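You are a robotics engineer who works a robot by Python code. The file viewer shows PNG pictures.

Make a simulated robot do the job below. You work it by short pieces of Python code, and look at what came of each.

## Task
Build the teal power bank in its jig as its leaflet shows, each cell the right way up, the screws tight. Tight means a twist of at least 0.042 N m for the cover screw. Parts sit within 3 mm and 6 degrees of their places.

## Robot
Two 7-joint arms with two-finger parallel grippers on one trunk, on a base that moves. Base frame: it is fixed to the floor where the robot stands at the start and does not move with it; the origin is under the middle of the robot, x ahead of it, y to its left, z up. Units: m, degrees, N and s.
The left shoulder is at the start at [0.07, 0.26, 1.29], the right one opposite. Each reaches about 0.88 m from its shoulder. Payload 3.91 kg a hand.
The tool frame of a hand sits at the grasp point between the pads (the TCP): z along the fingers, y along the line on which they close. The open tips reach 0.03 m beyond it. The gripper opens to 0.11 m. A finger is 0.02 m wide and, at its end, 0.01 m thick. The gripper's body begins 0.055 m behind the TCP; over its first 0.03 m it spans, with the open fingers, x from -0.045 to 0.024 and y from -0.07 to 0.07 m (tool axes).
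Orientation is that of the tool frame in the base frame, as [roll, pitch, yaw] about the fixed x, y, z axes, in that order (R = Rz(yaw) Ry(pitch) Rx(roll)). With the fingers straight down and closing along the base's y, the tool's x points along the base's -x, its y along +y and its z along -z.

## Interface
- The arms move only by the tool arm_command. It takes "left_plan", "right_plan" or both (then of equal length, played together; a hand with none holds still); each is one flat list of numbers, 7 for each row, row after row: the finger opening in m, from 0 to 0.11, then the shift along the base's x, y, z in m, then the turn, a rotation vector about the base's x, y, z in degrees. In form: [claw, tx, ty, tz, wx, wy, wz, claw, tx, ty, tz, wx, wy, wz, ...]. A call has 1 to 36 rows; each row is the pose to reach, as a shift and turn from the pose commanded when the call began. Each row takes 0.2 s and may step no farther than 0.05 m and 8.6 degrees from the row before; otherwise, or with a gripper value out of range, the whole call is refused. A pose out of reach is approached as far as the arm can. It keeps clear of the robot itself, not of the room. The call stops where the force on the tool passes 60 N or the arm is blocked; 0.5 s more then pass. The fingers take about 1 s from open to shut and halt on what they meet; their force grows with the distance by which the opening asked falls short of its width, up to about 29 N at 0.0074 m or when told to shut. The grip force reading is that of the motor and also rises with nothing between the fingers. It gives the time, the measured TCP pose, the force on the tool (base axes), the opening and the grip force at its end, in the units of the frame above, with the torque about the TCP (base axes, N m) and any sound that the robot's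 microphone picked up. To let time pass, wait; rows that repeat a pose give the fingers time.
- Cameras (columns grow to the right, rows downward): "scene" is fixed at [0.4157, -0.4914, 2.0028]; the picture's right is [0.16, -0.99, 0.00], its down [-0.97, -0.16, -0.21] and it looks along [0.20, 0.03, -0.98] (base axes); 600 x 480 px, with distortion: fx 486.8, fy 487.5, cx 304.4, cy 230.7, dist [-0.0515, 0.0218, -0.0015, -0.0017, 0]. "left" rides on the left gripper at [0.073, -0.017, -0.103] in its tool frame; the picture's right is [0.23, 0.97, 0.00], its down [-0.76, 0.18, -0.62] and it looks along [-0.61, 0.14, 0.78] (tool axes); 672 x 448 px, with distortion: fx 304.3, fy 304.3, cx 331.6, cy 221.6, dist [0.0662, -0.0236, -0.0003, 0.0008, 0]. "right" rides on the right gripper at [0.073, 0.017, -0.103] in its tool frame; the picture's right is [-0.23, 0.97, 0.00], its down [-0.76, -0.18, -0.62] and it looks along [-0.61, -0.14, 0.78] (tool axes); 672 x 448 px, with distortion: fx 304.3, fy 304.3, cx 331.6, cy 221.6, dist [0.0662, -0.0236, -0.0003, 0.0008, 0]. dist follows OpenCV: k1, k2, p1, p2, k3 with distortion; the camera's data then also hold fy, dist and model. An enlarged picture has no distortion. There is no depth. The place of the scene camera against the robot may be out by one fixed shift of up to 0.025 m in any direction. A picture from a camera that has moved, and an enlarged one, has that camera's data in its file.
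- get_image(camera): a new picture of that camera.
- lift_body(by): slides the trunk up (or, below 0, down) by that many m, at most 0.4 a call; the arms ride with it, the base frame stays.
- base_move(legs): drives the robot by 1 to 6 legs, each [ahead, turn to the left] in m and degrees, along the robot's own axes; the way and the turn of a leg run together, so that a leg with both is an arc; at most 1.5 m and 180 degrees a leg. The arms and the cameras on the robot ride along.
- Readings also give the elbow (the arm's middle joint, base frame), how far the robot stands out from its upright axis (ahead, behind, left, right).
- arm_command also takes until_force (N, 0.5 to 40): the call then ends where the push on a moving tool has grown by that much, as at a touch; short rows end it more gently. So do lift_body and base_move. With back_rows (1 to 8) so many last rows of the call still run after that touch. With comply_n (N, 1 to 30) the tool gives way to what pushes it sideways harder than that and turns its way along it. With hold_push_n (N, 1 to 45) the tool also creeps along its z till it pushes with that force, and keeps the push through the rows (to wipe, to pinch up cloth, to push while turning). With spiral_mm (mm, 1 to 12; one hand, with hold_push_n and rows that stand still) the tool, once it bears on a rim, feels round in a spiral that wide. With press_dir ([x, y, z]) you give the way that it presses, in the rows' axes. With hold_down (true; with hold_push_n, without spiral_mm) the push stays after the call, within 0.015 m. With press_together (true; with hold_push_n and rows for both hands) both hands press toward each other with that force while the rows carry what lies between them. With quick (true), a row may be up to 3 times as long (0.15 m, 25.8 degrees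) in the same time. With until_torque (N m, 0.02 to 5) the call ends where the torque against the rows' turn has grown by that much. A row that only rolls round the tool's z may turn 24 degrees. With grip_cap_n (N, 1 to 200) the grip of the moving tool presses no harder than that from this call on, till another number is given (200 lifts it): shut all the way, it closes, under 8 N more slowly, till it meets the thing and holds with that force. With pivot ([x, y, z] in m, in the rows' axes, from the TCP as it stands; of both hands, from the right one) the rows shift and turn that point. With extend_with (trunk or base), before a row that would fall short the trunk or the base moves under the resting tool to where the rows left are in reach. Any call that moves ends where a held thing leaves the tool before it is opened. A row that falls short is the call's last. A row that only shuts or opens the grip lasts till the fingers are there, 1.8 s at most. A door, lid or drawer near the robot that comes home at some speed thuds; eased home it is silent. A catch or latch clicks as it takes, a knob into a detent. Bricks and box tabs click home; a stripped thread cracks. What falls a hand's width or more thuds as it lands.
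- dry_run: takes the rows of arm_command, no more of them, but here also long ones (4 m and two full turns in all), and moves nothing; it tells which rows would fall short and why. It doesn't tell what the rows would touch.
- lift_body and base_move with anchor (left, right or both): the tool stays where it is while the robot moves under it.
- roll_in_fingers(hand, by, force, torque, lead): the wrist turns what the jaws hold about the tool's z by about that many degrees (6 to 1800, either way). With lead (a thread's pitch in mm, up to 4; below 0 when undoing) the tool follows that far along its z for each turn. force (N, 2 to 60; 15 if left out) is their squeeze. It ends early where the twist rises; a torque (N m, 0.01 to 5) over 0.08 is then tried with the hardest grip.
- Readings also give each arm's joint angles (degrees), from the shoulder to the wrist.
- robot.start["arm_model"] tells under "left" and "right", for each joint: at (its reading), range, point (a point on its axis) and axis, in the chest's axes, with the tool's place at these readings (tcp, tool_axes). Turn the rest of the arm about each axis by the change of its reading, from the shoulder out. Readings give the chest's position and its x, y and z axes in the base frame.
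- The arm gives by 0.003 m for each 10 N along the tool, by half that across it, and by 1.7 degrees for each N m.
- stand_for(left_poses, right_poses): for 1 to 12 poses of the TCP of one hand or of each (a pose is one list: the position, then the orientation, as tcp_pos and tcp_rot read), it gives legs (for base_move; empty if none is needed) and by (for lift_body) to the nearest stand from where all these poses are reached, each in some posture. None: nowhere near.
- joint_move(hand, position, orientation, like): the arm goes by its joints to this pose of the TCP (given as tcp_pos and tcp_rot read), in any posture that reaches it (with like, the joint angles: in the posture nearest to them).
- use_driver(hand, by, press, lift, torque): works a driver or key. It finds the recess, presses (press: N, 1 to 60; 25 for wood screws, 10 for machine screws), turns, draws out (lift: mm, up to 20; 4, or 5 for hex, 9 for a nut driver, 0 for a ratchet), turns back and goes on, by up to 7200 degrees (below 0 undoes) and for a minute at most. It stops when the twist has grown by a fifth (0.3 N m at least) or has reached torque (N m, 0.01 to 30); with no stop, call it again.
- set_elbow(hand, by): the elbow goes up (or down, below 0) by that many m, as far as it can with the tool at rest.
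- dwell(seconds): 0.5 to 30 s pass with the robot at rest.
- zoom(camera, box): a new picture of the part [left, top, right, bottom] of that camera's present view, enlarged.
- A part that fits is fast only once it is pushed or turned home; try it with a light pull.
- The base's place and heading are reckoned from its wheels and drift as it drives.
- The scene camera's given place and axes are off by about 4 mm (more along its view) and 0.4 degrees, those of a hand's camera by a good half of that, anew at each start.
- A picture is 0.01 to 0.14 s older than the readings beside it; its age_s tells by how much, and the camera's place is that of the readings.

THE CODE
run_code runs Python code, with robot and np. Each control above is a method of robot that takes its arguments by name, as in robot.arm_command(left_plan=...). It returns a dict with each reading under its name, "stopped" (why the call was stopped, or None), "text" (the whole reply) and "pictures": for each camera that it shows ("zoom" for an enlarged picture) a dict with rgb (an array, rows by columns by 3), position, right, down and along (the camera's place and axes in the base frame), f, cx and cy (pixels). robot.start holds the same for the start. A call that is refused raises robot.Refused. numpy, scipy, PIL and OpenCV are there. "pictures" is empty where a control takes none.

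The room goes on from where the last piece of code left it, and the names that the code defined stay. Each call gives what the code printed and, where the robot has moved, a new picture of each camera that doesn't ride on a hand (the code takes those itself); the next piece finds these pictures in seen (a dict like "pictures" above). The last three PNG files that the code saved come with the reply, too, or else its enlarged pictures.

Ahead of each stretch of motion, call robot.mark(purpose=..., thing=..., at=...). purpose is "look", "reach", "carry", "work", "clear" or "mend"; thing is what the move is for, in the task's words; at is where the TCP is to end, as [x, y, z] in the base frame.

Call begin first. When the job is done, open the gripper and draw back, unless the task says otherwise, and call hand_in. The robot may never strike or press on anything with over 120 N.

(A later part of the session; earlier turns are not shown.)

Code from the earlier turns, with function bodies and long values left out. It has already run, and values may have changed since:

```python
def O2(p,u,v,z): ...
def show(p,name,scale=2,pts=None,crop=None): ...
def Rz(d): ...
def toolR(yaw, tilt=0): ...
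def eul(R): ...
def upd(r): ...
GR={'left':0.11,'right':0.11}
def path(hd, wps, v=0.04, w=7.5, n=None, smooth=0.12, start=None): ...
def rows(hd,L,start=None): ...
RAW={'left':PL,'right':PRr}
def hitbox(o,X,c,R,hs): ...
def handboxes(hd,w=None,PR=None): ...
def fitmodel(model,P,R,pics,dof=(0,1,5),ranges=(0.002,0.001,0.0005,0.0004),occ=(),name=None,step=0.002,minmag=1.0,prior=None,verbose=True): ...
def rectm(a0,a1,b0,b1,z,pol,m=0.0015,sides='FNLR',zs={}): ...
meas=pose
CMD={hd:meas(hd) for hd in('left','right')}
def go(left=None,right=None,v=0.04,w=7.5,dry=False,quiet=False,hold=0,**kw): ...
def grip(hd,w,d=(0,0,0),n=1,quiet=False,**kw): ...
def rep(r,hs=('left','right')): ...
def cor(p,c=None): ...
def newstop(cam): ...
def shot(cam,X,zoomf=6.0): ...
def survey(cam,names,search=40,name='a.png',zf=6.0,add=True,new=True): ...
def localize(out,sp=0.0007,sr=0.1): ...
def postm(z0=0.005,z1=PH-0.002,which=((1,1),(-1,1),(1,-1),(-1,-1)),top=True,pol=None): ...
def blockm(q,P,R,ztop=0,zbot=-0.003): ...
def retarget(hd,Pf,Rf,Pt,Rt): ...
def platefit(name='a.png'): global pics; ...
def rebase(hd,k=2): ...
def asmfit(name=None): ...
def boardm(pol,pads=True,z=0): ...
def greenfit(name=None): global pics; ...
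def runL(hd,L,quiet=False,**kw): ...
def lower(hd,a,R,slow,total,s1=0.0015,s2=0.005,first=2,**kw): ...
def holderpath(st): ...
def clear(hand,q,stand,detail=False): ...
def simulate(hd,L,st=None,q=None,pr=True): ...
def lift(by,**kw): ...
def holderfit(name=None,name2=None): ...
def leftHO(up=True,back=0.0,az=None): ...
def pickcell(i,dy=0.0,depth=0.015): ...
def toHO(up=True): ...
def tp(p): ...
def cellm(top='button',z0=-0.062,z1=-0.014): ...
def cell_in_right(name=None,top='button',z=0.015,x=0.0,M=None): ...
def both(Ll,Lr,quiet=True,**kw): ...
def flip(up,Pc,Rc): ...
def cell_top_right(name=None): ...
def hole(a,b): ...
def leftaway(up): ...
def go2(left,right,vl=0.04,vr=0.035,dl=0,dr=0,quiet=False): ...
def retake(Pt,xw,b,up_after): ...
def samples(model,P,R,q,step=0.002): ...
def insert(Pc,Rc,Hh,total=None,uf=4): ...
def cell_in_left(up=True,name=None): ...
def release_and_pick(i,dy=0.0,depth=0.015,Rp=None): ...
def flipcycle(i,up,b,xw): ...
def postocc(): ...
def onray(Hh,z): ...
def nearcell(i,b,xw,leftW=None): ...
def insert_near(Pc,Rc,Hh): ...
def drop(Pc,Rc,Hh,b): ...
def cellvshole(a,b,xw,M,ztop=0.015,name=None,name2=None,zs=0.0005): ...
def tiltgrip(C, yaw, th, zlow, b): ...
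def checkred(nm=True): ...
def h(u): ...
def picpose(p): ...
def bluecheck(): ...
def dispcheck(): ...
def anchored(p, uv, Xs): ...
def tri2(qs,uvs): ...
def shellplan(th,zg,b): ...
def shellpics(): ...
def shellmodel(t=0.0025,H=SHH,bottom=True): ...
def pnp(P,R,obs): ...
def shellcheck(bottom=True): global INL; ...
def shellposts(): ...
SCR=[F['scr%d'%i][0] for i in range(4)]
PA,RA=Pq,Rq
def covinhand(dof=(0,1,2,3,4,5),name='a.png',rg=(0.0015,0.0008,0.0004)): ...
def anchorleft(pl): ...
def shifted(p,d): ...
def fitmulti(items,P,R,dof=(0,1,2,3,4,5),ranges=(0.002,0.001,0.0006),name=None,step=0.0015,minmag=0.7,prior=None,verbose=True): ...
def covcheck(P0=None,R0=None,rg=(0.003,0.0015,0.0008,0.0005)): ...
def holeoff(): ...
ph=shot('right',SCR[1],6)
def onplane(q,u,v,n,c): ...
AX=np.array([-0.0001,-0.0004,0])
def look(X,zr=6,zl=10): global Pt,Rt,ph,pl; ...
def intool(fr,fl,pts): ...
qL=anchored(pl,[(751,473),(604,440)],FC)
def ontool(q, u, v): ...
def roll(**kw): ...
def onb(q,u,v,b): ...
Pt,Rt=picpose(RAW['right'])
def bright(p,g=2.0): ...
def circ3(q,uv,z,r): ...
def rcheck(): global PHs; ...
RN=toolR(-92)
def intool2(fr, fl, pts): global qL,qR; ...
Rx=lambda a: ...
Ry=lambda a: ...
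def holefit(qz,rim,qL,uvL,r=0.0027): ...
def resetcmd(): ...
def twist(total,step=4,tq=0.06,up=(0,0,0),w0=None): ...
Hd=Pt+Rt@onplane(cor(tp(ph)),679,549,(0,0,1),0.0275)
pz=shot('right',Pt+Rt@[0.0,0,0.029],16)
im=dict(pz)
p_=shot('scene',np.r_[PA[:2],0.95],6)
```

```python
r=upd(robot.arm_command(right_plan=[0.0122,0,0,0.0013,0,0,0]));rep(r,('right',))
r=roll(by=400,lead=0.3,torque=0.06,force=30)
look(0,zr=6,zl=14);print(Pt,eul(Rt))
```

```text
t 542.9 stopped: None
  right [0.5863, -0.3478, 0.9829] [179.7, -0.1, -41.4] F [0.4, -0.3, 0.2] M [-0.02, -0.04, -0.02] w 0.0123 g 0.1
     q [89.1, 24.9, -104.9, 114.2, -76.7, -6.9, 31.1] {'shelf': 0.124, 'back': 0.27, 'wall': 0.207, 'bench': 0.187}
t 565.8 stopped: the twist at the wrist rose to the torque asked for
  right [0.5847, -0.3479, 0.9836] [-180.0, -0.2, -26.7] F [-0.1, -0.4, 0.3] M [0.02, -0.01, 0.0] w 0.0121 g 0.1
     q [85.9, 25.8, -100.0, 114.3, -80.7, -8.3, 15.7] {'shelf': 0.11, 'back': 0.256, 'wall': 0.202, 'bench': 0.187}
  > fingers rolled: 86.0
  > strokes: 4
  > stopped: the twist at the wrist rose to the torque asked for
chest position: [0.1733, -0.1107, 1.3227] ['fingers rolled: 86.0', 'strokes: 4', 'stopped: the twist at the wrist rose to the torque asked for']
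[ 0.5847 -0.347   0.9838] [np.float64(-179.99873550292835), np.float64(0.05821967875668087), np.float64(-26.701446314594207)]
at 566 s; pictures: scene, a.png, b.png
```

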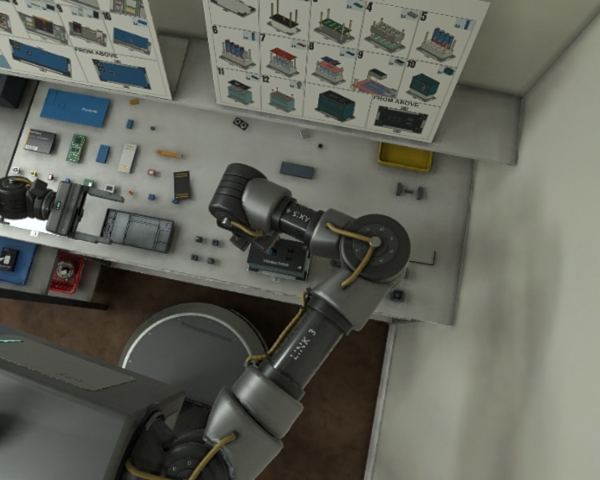

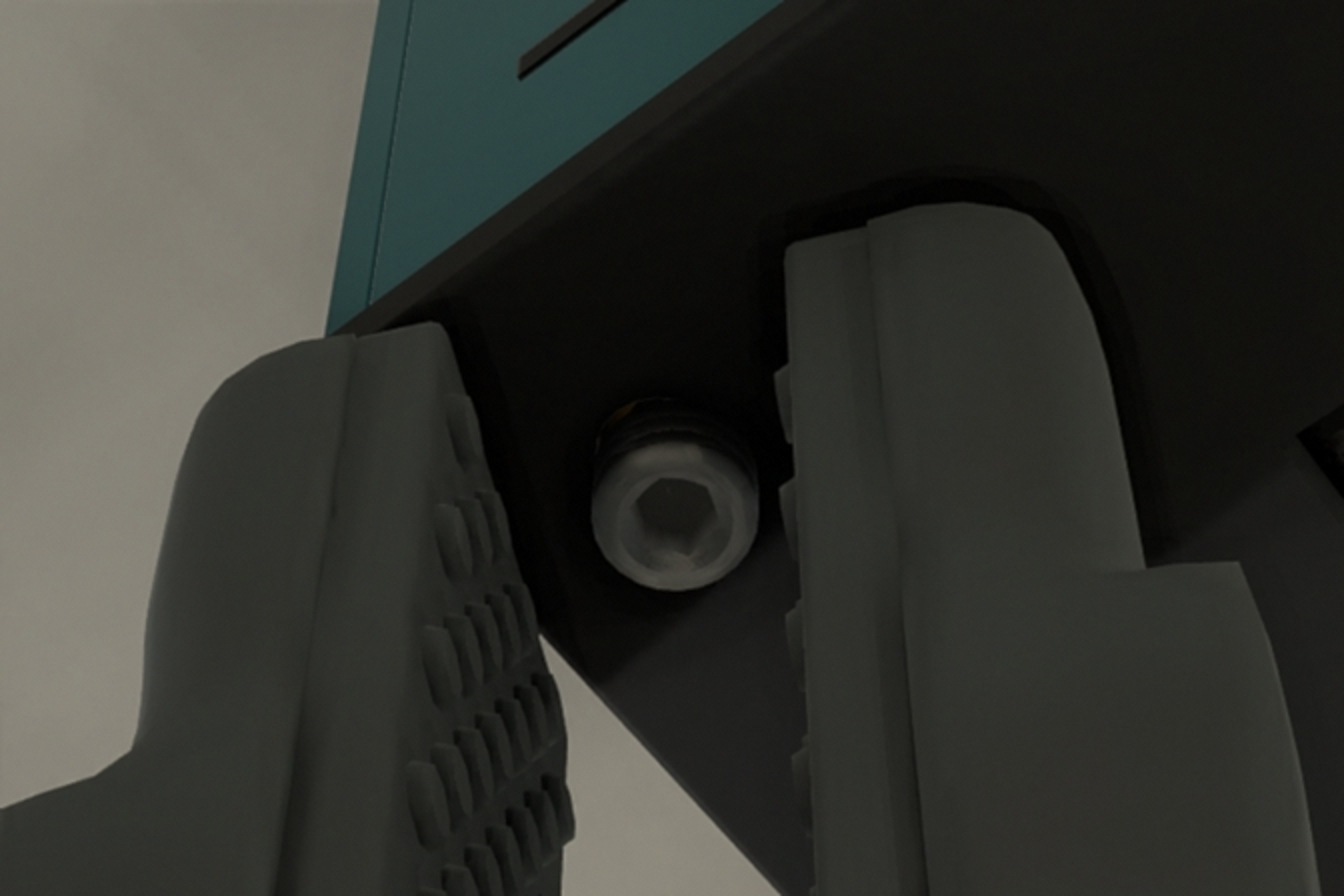

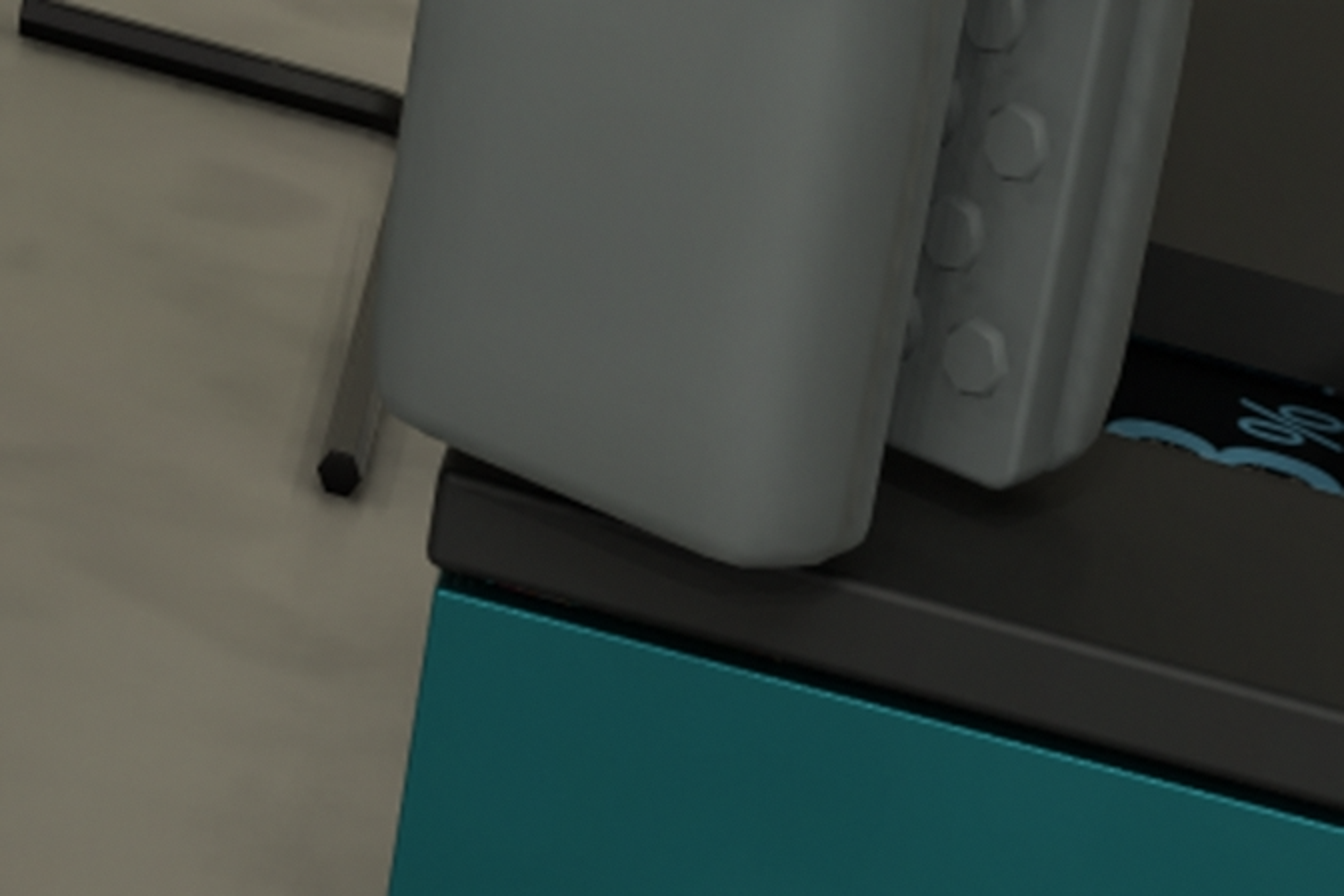

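```python
P,R=meas('right');CMD['right']=(np.array([0.5847,-0.3476,0.9836]),R);GR['right']=0.0121
S=np.array(SCR[0][:2]);RP=Rx(0.3)@RN
robot.mark(purpose='reach',thing='cover screw',at=[float(S[0]),float(S[1]),0.8945])
L=[(CMD['right'][0]+[0,0,0.006],R,0.0121)]
W=[(CMD['right'][0]+[0,0.008,0.014],toolR(-32),0.016),((0.58,-0.27,0.985),toolR(-62),0.016),((S[0],S[1],0.93),RP,0.016),((S[0],S[1],0.902),RP,0.016)]
L+=path('right',W,0.04,start=L[-1][:2]);L+=[L[-1]]
for p_,R_,g_ in L: print(p_.round(4),round(eul(R_)[2]),round(g_,4))
print(robot.dry_run(right_plan=rows('right',L,CMD['right']))['text'])
runL('right',L)
look(0,zr=6,zl=10);print(Pt,eul(Rt))
p_=shot('scene',np.r_[PA[:2],0.95],6);p_['rgb']=bright(p_,1.5);show(p_,'c.png',2)
```

```text
[ 0.5847 -0.3476  0.9896] -27 0.0121
[ 0.5847 -0.3449  0.9923] -28 0.0134
[ 0.5843 -0.3349  0.9954] -34 0.016
[ 0.5833 -0.3192  0.9939] -41 0.016
[ 0.5822 -0.3028  0.9909] -48 0.016
[ 0.5811 -0.2864  0.988 ] -55 0.016
[ 0.5801 -0.2701  0.9829] -62 0.016
[ 0.5794 -0.2537  0.9721] -69 0.016
[ 0.5787 -0.2373  0.9592] -76 0.016
[ 0.5781 -0.2209  0.9462] -83 0.016
[ 0.5776 -0.2062  0.9307] -90 0.016
[ 0.5773 -0.2003  0.9114] -92 0.016
[ 0.5773 -0.2003  0.902 ] -92 0.016
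[ 0.5773 -0.2003  0.902 ] -92 0.016
every row is in reach
right meas-cmd [ 1.96 -0.98 -0.3   0.21  0.28 -0.1 ]
t 568.7 stopped: None
  right [0.5793, -0.2013, 0.9017] [179.7, 0.5, -92.1] F [-0.6, -0.6, -0.3] M [-0.01, 0.0, 0.0] w 0.0156 g 0.0
     q [81.6, 1.8, -111.7, 99.0, -69.0, -11.3, 89.5] {'shelf': 0.141, 'back': 0.287, 'wall': 0.353, 'bench': 0.104}
[ 0.5781 -0.2018  0.9015] [np.float64(179.84698874484963), np.float64(0.5753028458634801), np.float64(-92.08799797556428)]
at 569 s; pictures: scene, a.png, b.png, c.png
```

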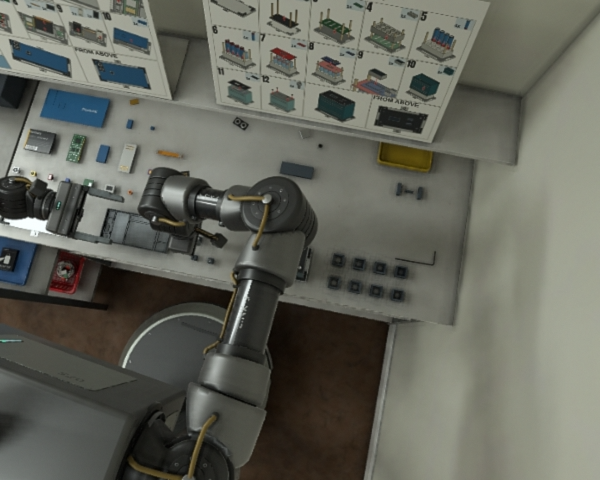

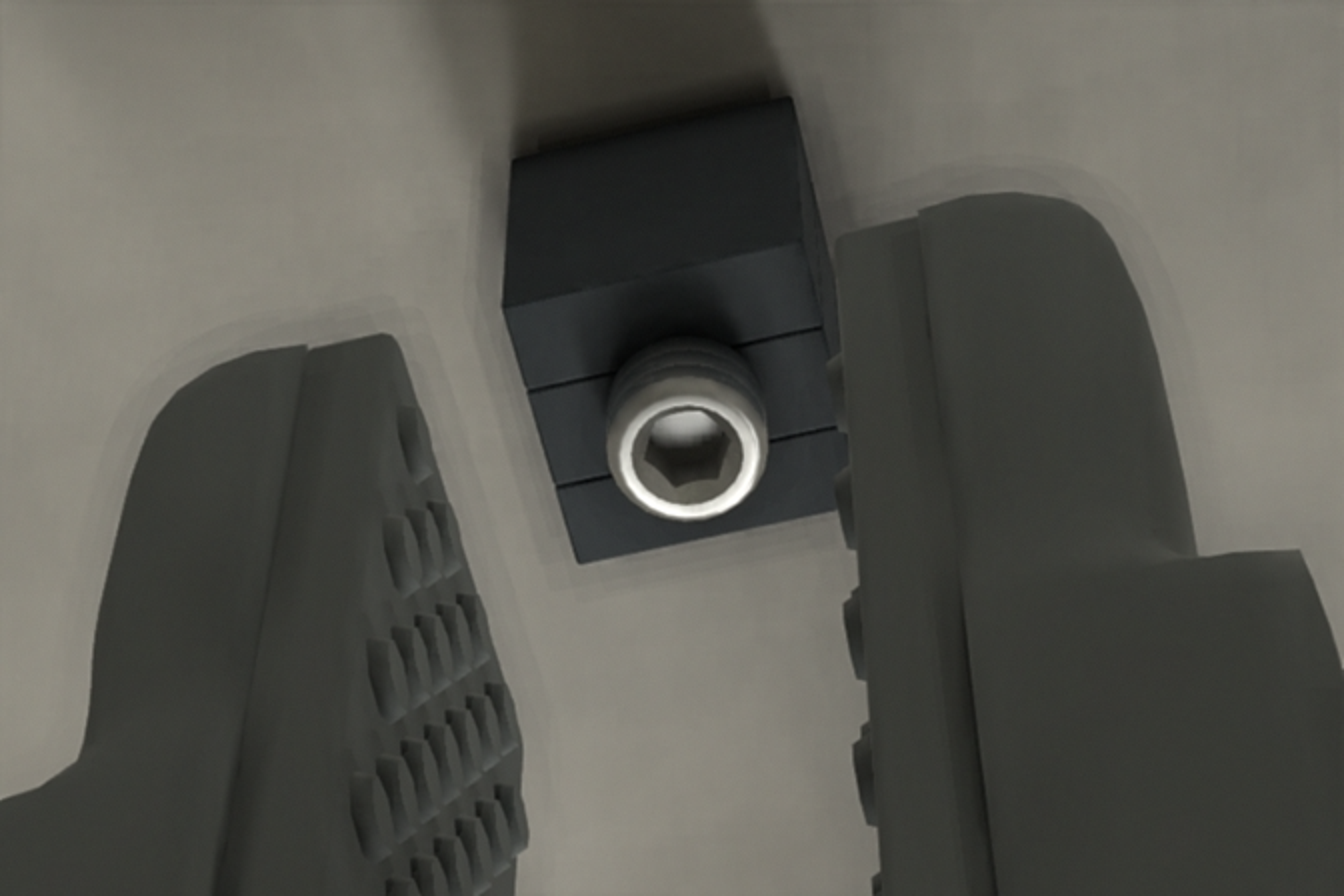

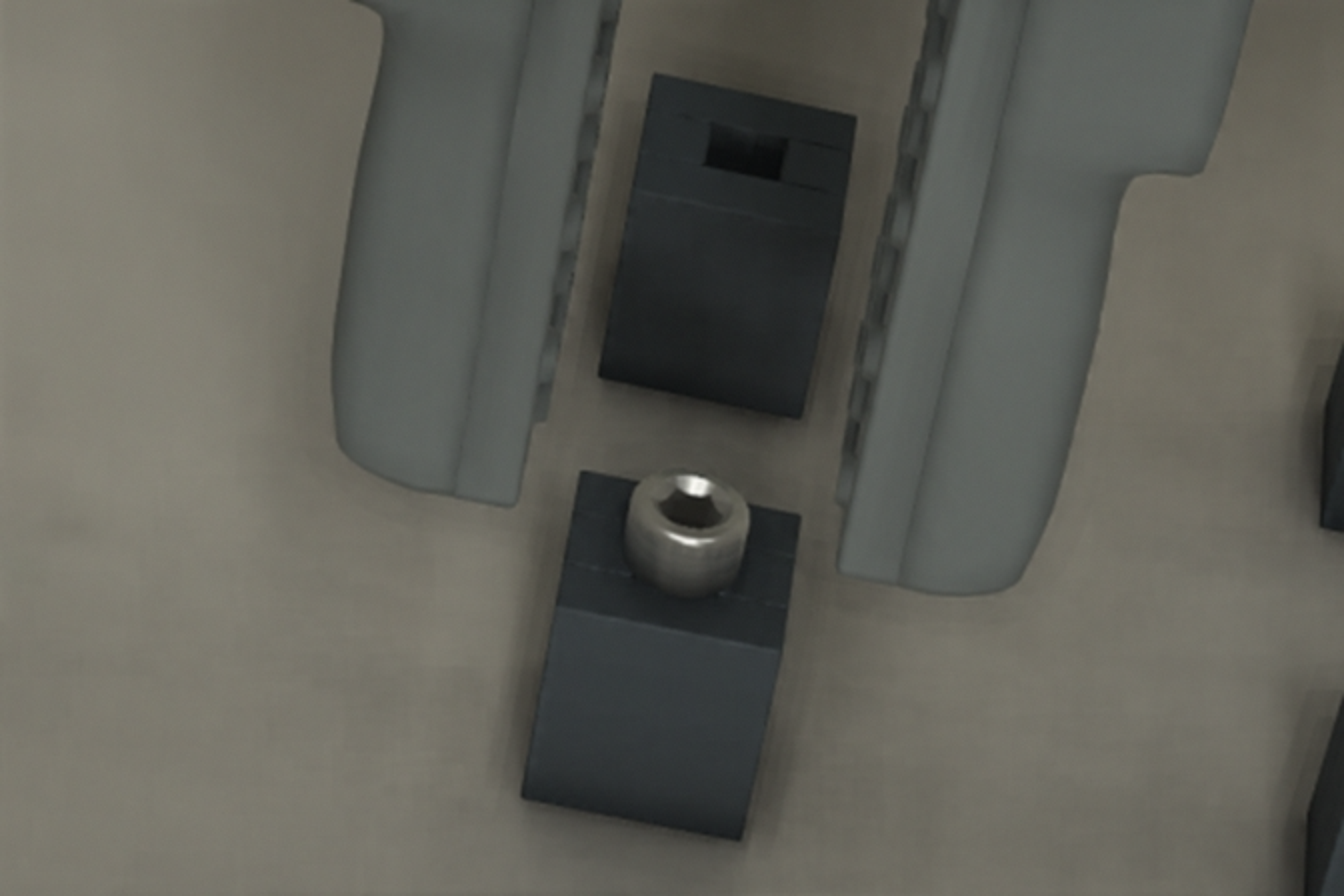

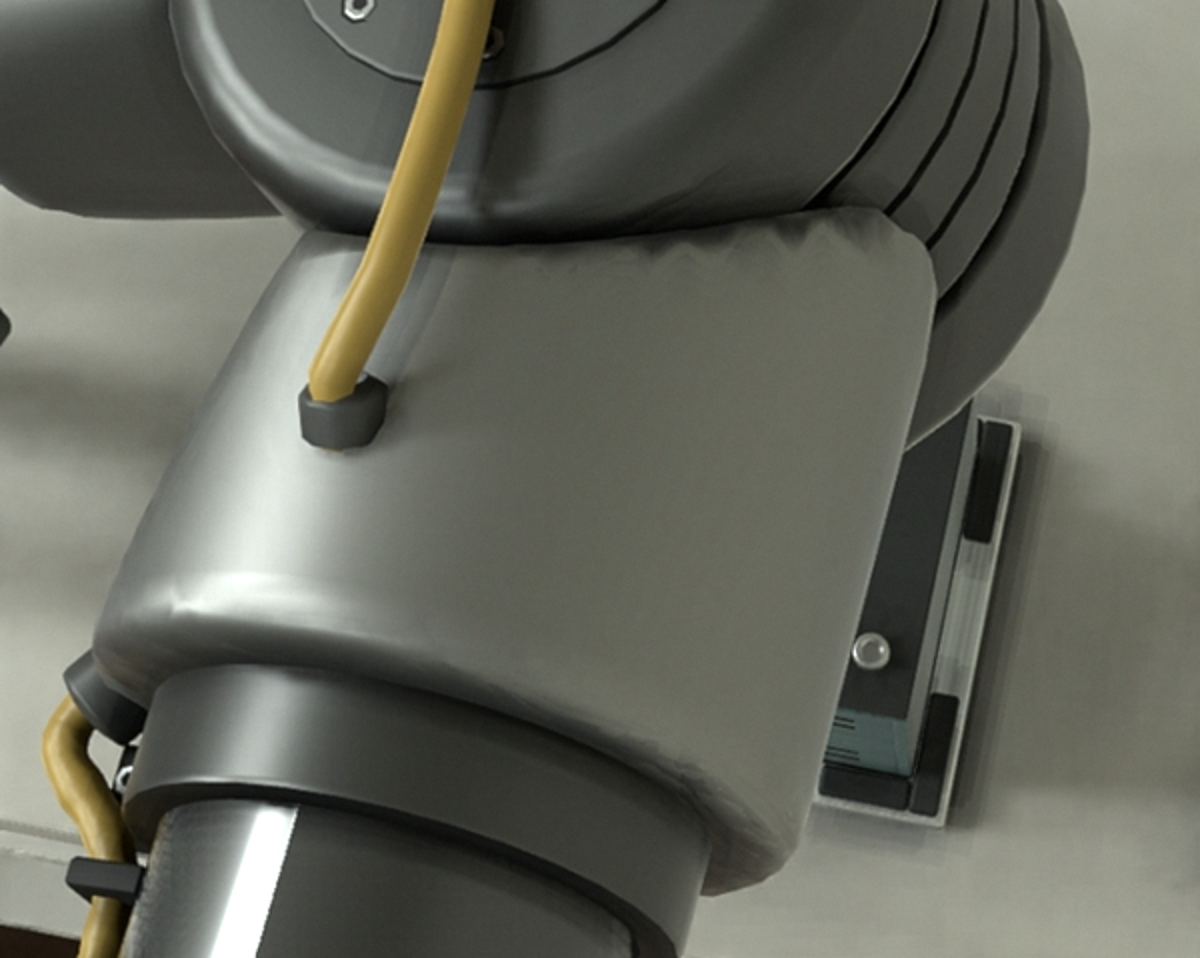

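```python
o=intool2([(390,334),(836,236)],[(516,506),(838,572)],[('head',(690,451),(691,504)),('bc',(580,563),(555,606))])
show(RAW['right'],'a.png',2);show(RAW['left'],'b.png',2)
```

```text
corners [[9.87, -9.18, 29.8], [9.89, 8.31, 29.8]]
left shift [1.49 1.8  0.  ]
head [-0.16  0.58 34.69]
bc [-6.4  -5.72 38.65]
at 569 s; pictures: a.png, b.png
```

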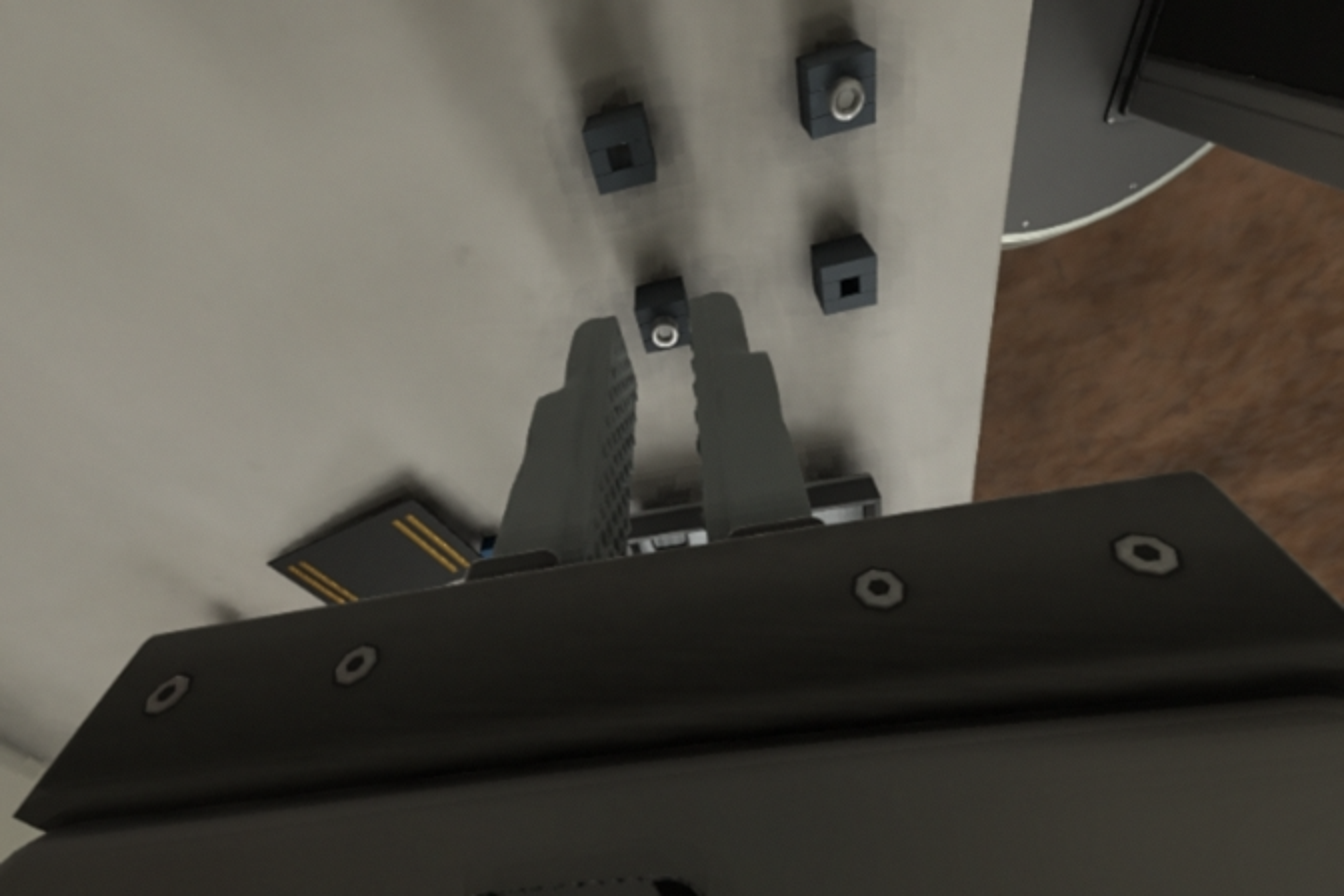

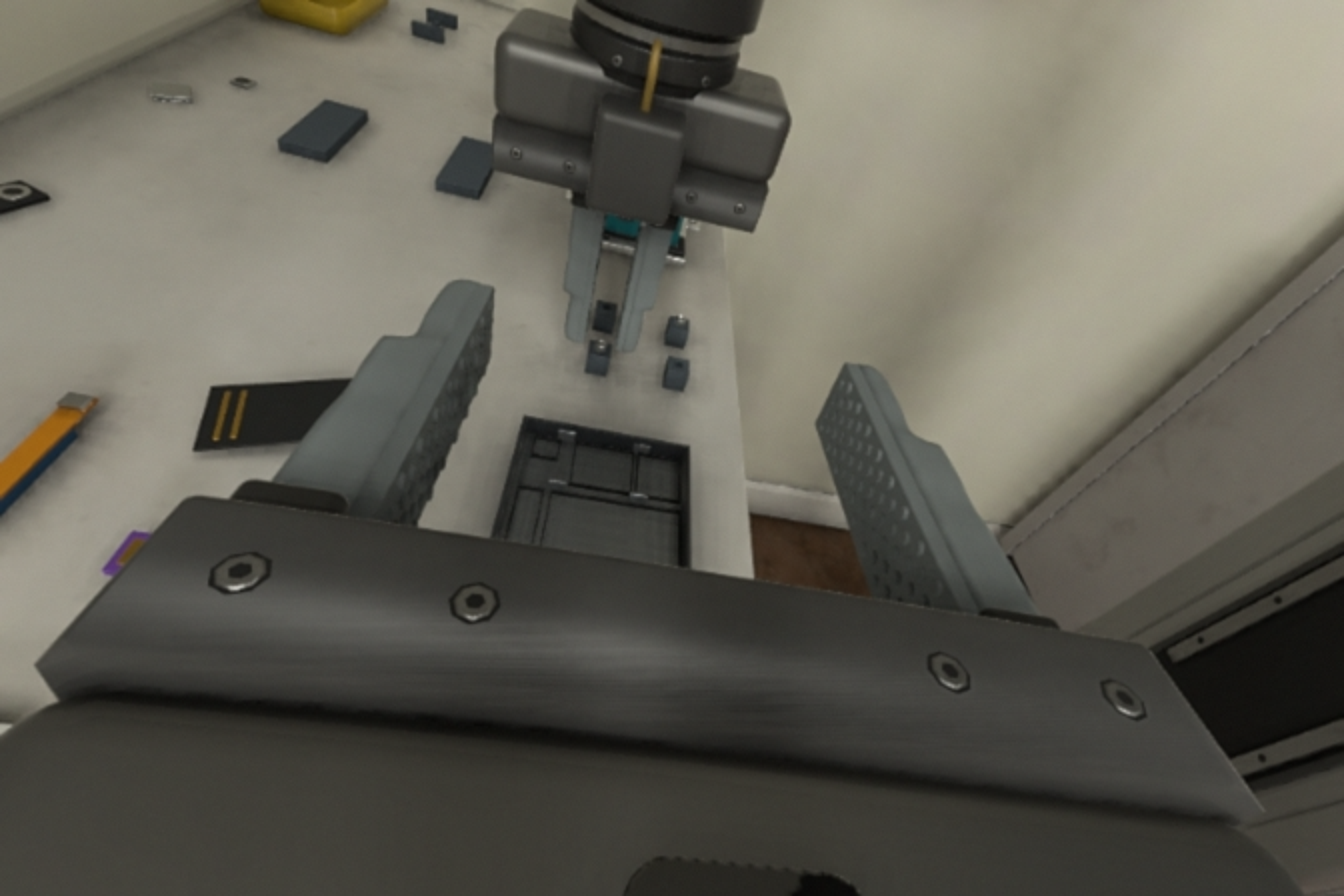

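```python
P0=CMD['right'][0];RP=Ry(-0.2)@Rx(-0.2)@RN
go(right=[(P0+[-0.0011,0.0003,-0.0073],RP,0.0135)],v=0.01,hold=1)
look(0,zr=6,zl=12);print(Pt,eul(Rt))
```

```text
right meas-cmd [ 1.56 -0.48 -1.6   0.39 -0.11 -0.1 ]
t 569.6 stopped: None
  right [0.5778, -0.2005, 0.8931] [-179.7, 0.2, -92.1] F [1.8, 0.4, -0.1] M [-0.01, -0.02, 0.0] w 0.0137 g 0.8
     q [80.8, 1.3, -112.3, 98.6, -68.8, -12.8, 89.8] {'shelf': 0.143, 'back': 0.289, 'wall': 0.356, 'bench': 0.097}
[ 0.5778 -0.1995  0.8931] [np.float64(-179.56041791088444), np.float64(0.2597153530755272), np.float64(-92.11328575239149)]
at 570 s; pictures: scene, a.png, b.png
```

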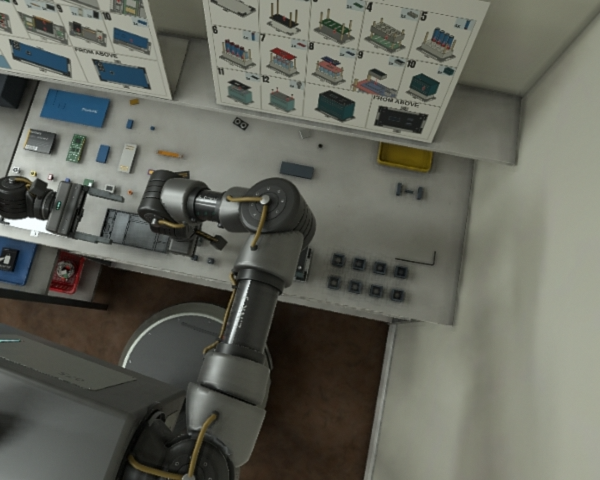

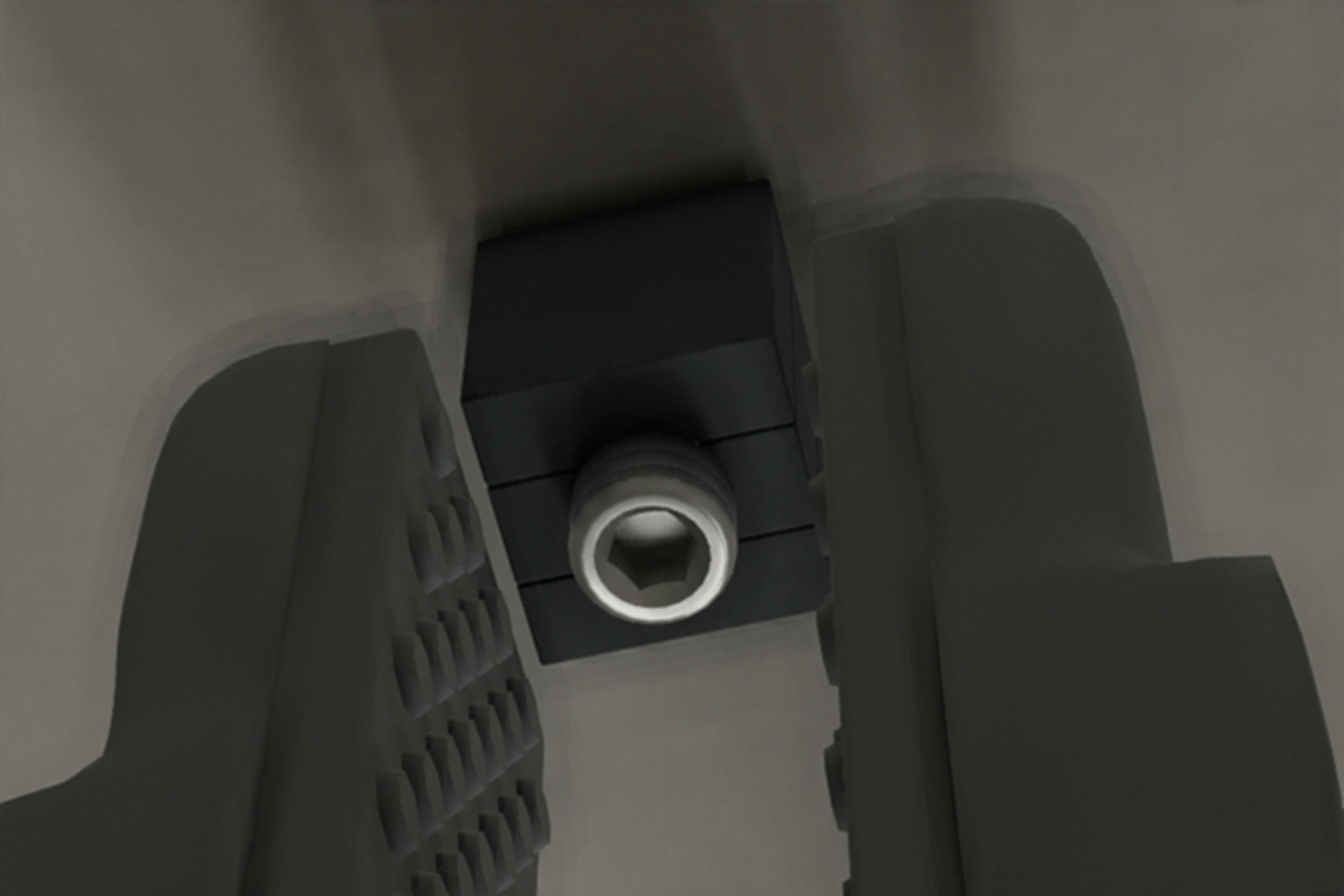

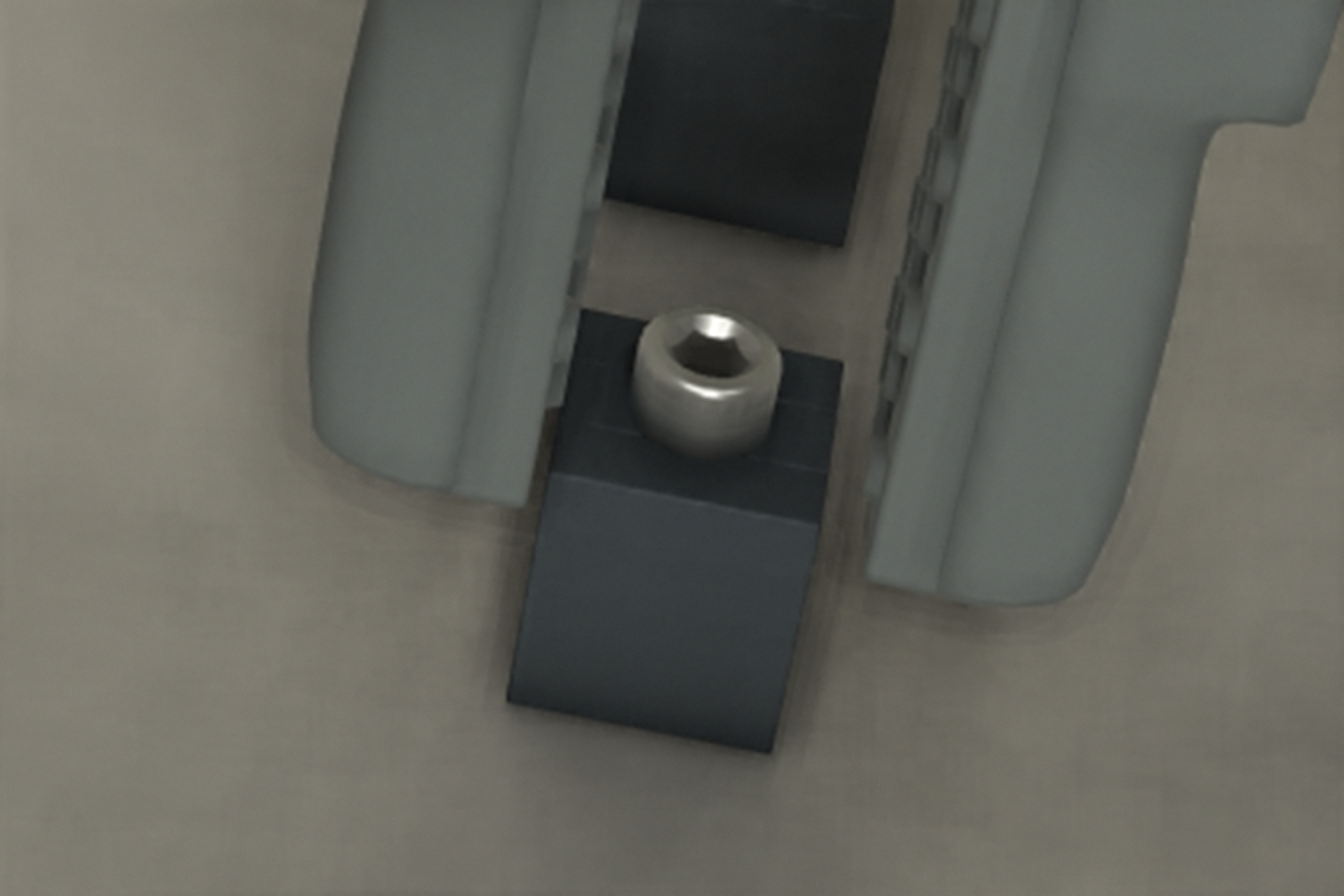

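```python
o=intool2([(414,328),(812,240)],[(525,506),(867,579)],[('head',(655,557),(711,346)),('bc',(542,664),(552,473))])
```

```text
corners [[9.9, -8.21, 29.8], [9.94, 7.4, 29.8]]
left shift [2.75 3.82 0.  ]
head [ 0.02 -0.82 26.42]
bc [-6.18 -6.97 30.62]
at 570 s; pictures: none, as the robot has not moved
```

```python
d=np.array([0.0007,0.0,0.0009])
r=upd(robot.arm_command(right_plan=[0.0135,*d,0,0,0, 0.0135,*d,0,0,0, 0.001,*d,0,0,0]));GR['right']=0.001;CMD['right']=(CMD['right'][0]+d,CMD['right'][1]);rep(r,('right',))
look(0,zr=6,zl=12)
```

```text
t 570.7 stopped: None
  right [0.5776, -0.2016, 0.8946] [-179.7, 0.1, -92.1] F [0.8, -0.1, -0.3] M [0.0, -0.03, -0.02] w 0.0056 g 29.2
     q [81.0, 1.4, -112.2, 98.8, -68.9, -12.6, 89.9] {'shelf': 0.143, 'back': 0.289, 'wall': 0.355, 'bench': 0.099}
at 571 s; pictures: scene, a.png, b.png
```

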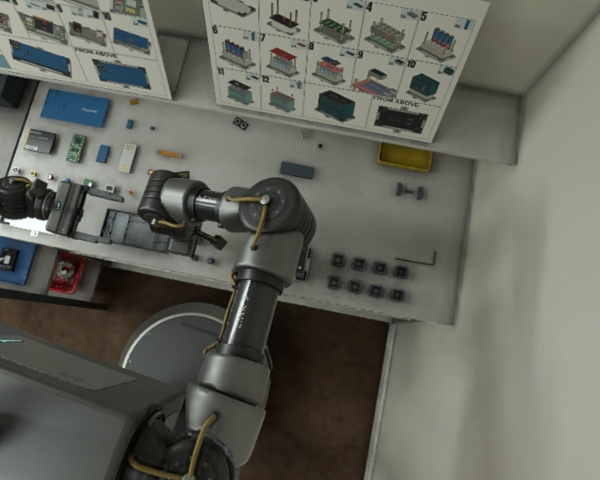

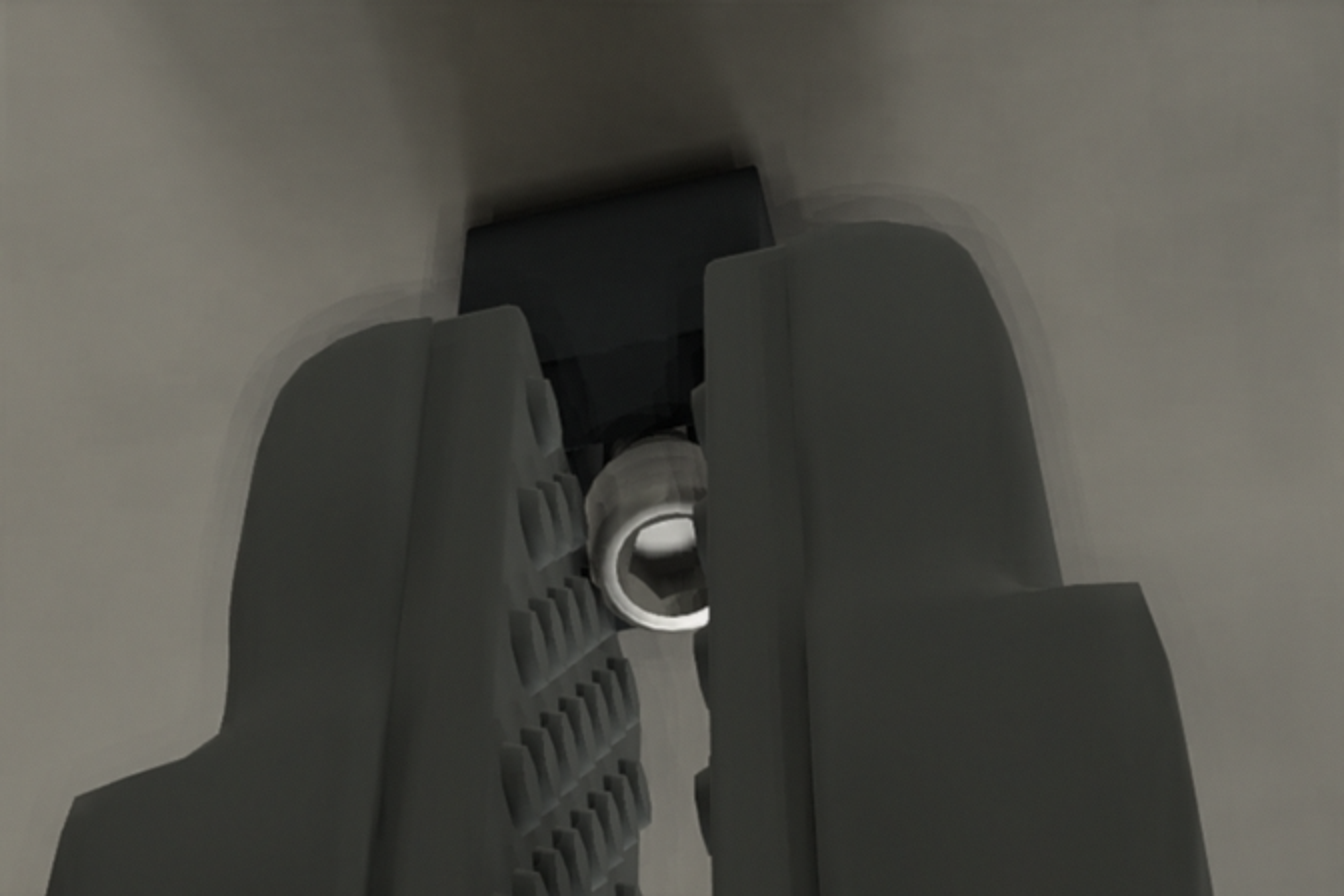

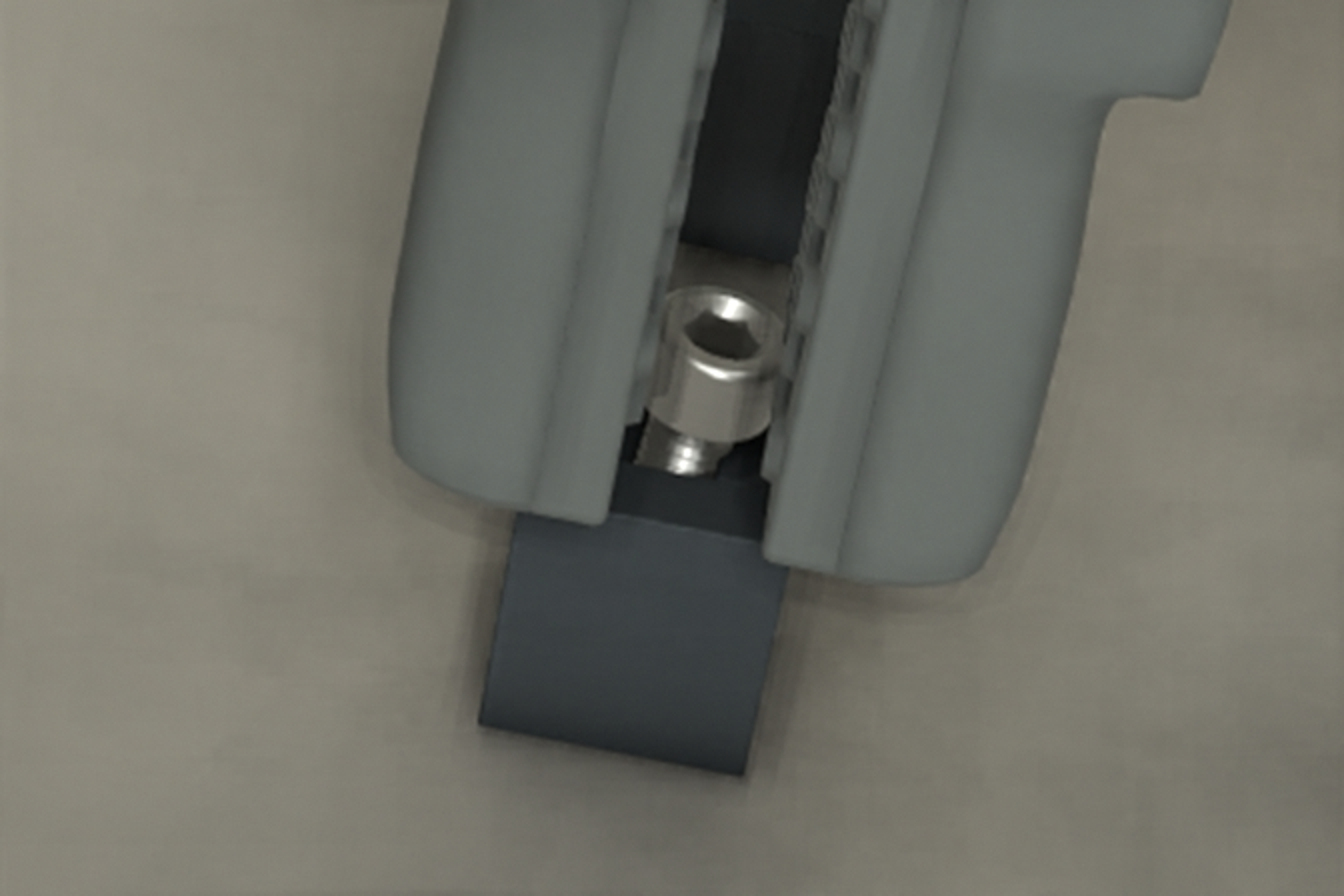

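```python
P0=CMD['right'][0];Hc=np.array([0.5792,-0.4535,0.9935]);RH2=Ry(0.0)@Rx(-0.3)@RN
robot.mark(purpose='carry',thing='cover screw',at=[0.581,-0.4535,0.985])
L=[(P0+[0,0,dz],RP,0.001) for dz in (0.003,0.009,0.02)]
W=[(P0+[0,-0.004,0.05],RP,0.001),((0.577,-0.27,1.005),RH2,0.001),((0.579,-0.42,1.012),RH2,0.001),(Hc+[0,0,0.008],RH2,0.001),(Hc,RH2,0.001)]
L+=path('right',W,0.04,start=L[-1][:2]);L+=[L[-1]]
print(robot.dry_run(right_plan=rows('right',L,CMD['right']))['text']);simulate('right',L)
runL('right',L)
look(0,zr=6,zl=16);print(Pt,eul(Rt))
pz=shot('right',Pt+Rt@[0.002,0,0.033],14);im=dict(pz);im['rgb']=bright(pz,2.5);show(im,'c.png',2)
```

```text
every row is in reach
sim right [  95.   40. -111.  116.  -73.   -5.   67.] err 0.0000 min margin 9 {'shelf': 0.144, 'back': 0.29, 'wall': 0.125, 'bench': 0.101}
right meas-cmd [ 0.1  -0.8   0.   -0.   -0.09  0.1 ]
t 573.7 stopped: None
  right [0.5793, -0.4543, 0.9935] [-179.9, -0.3, -91.9] F [0.2, 0.2, 0.2] M [0.02, 0.0, -0.01] w 0.0056 g 28.7
     q [97.1, 39.1, -115.5, 115.9, -68.9, -4.1, 67.7] {'shelf': 0.144, 'back': 0.288, 'wall': 0.129, 'bench': 0.196}
[ 0.5794 -0.4539  0.9941] [np.float64(-179.8447727223814), np.float64(-0.20401333864416857), np.float64(-91.90703961677895)]
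at 574 s; pictures: scene, a.png, b.png, c.png
```

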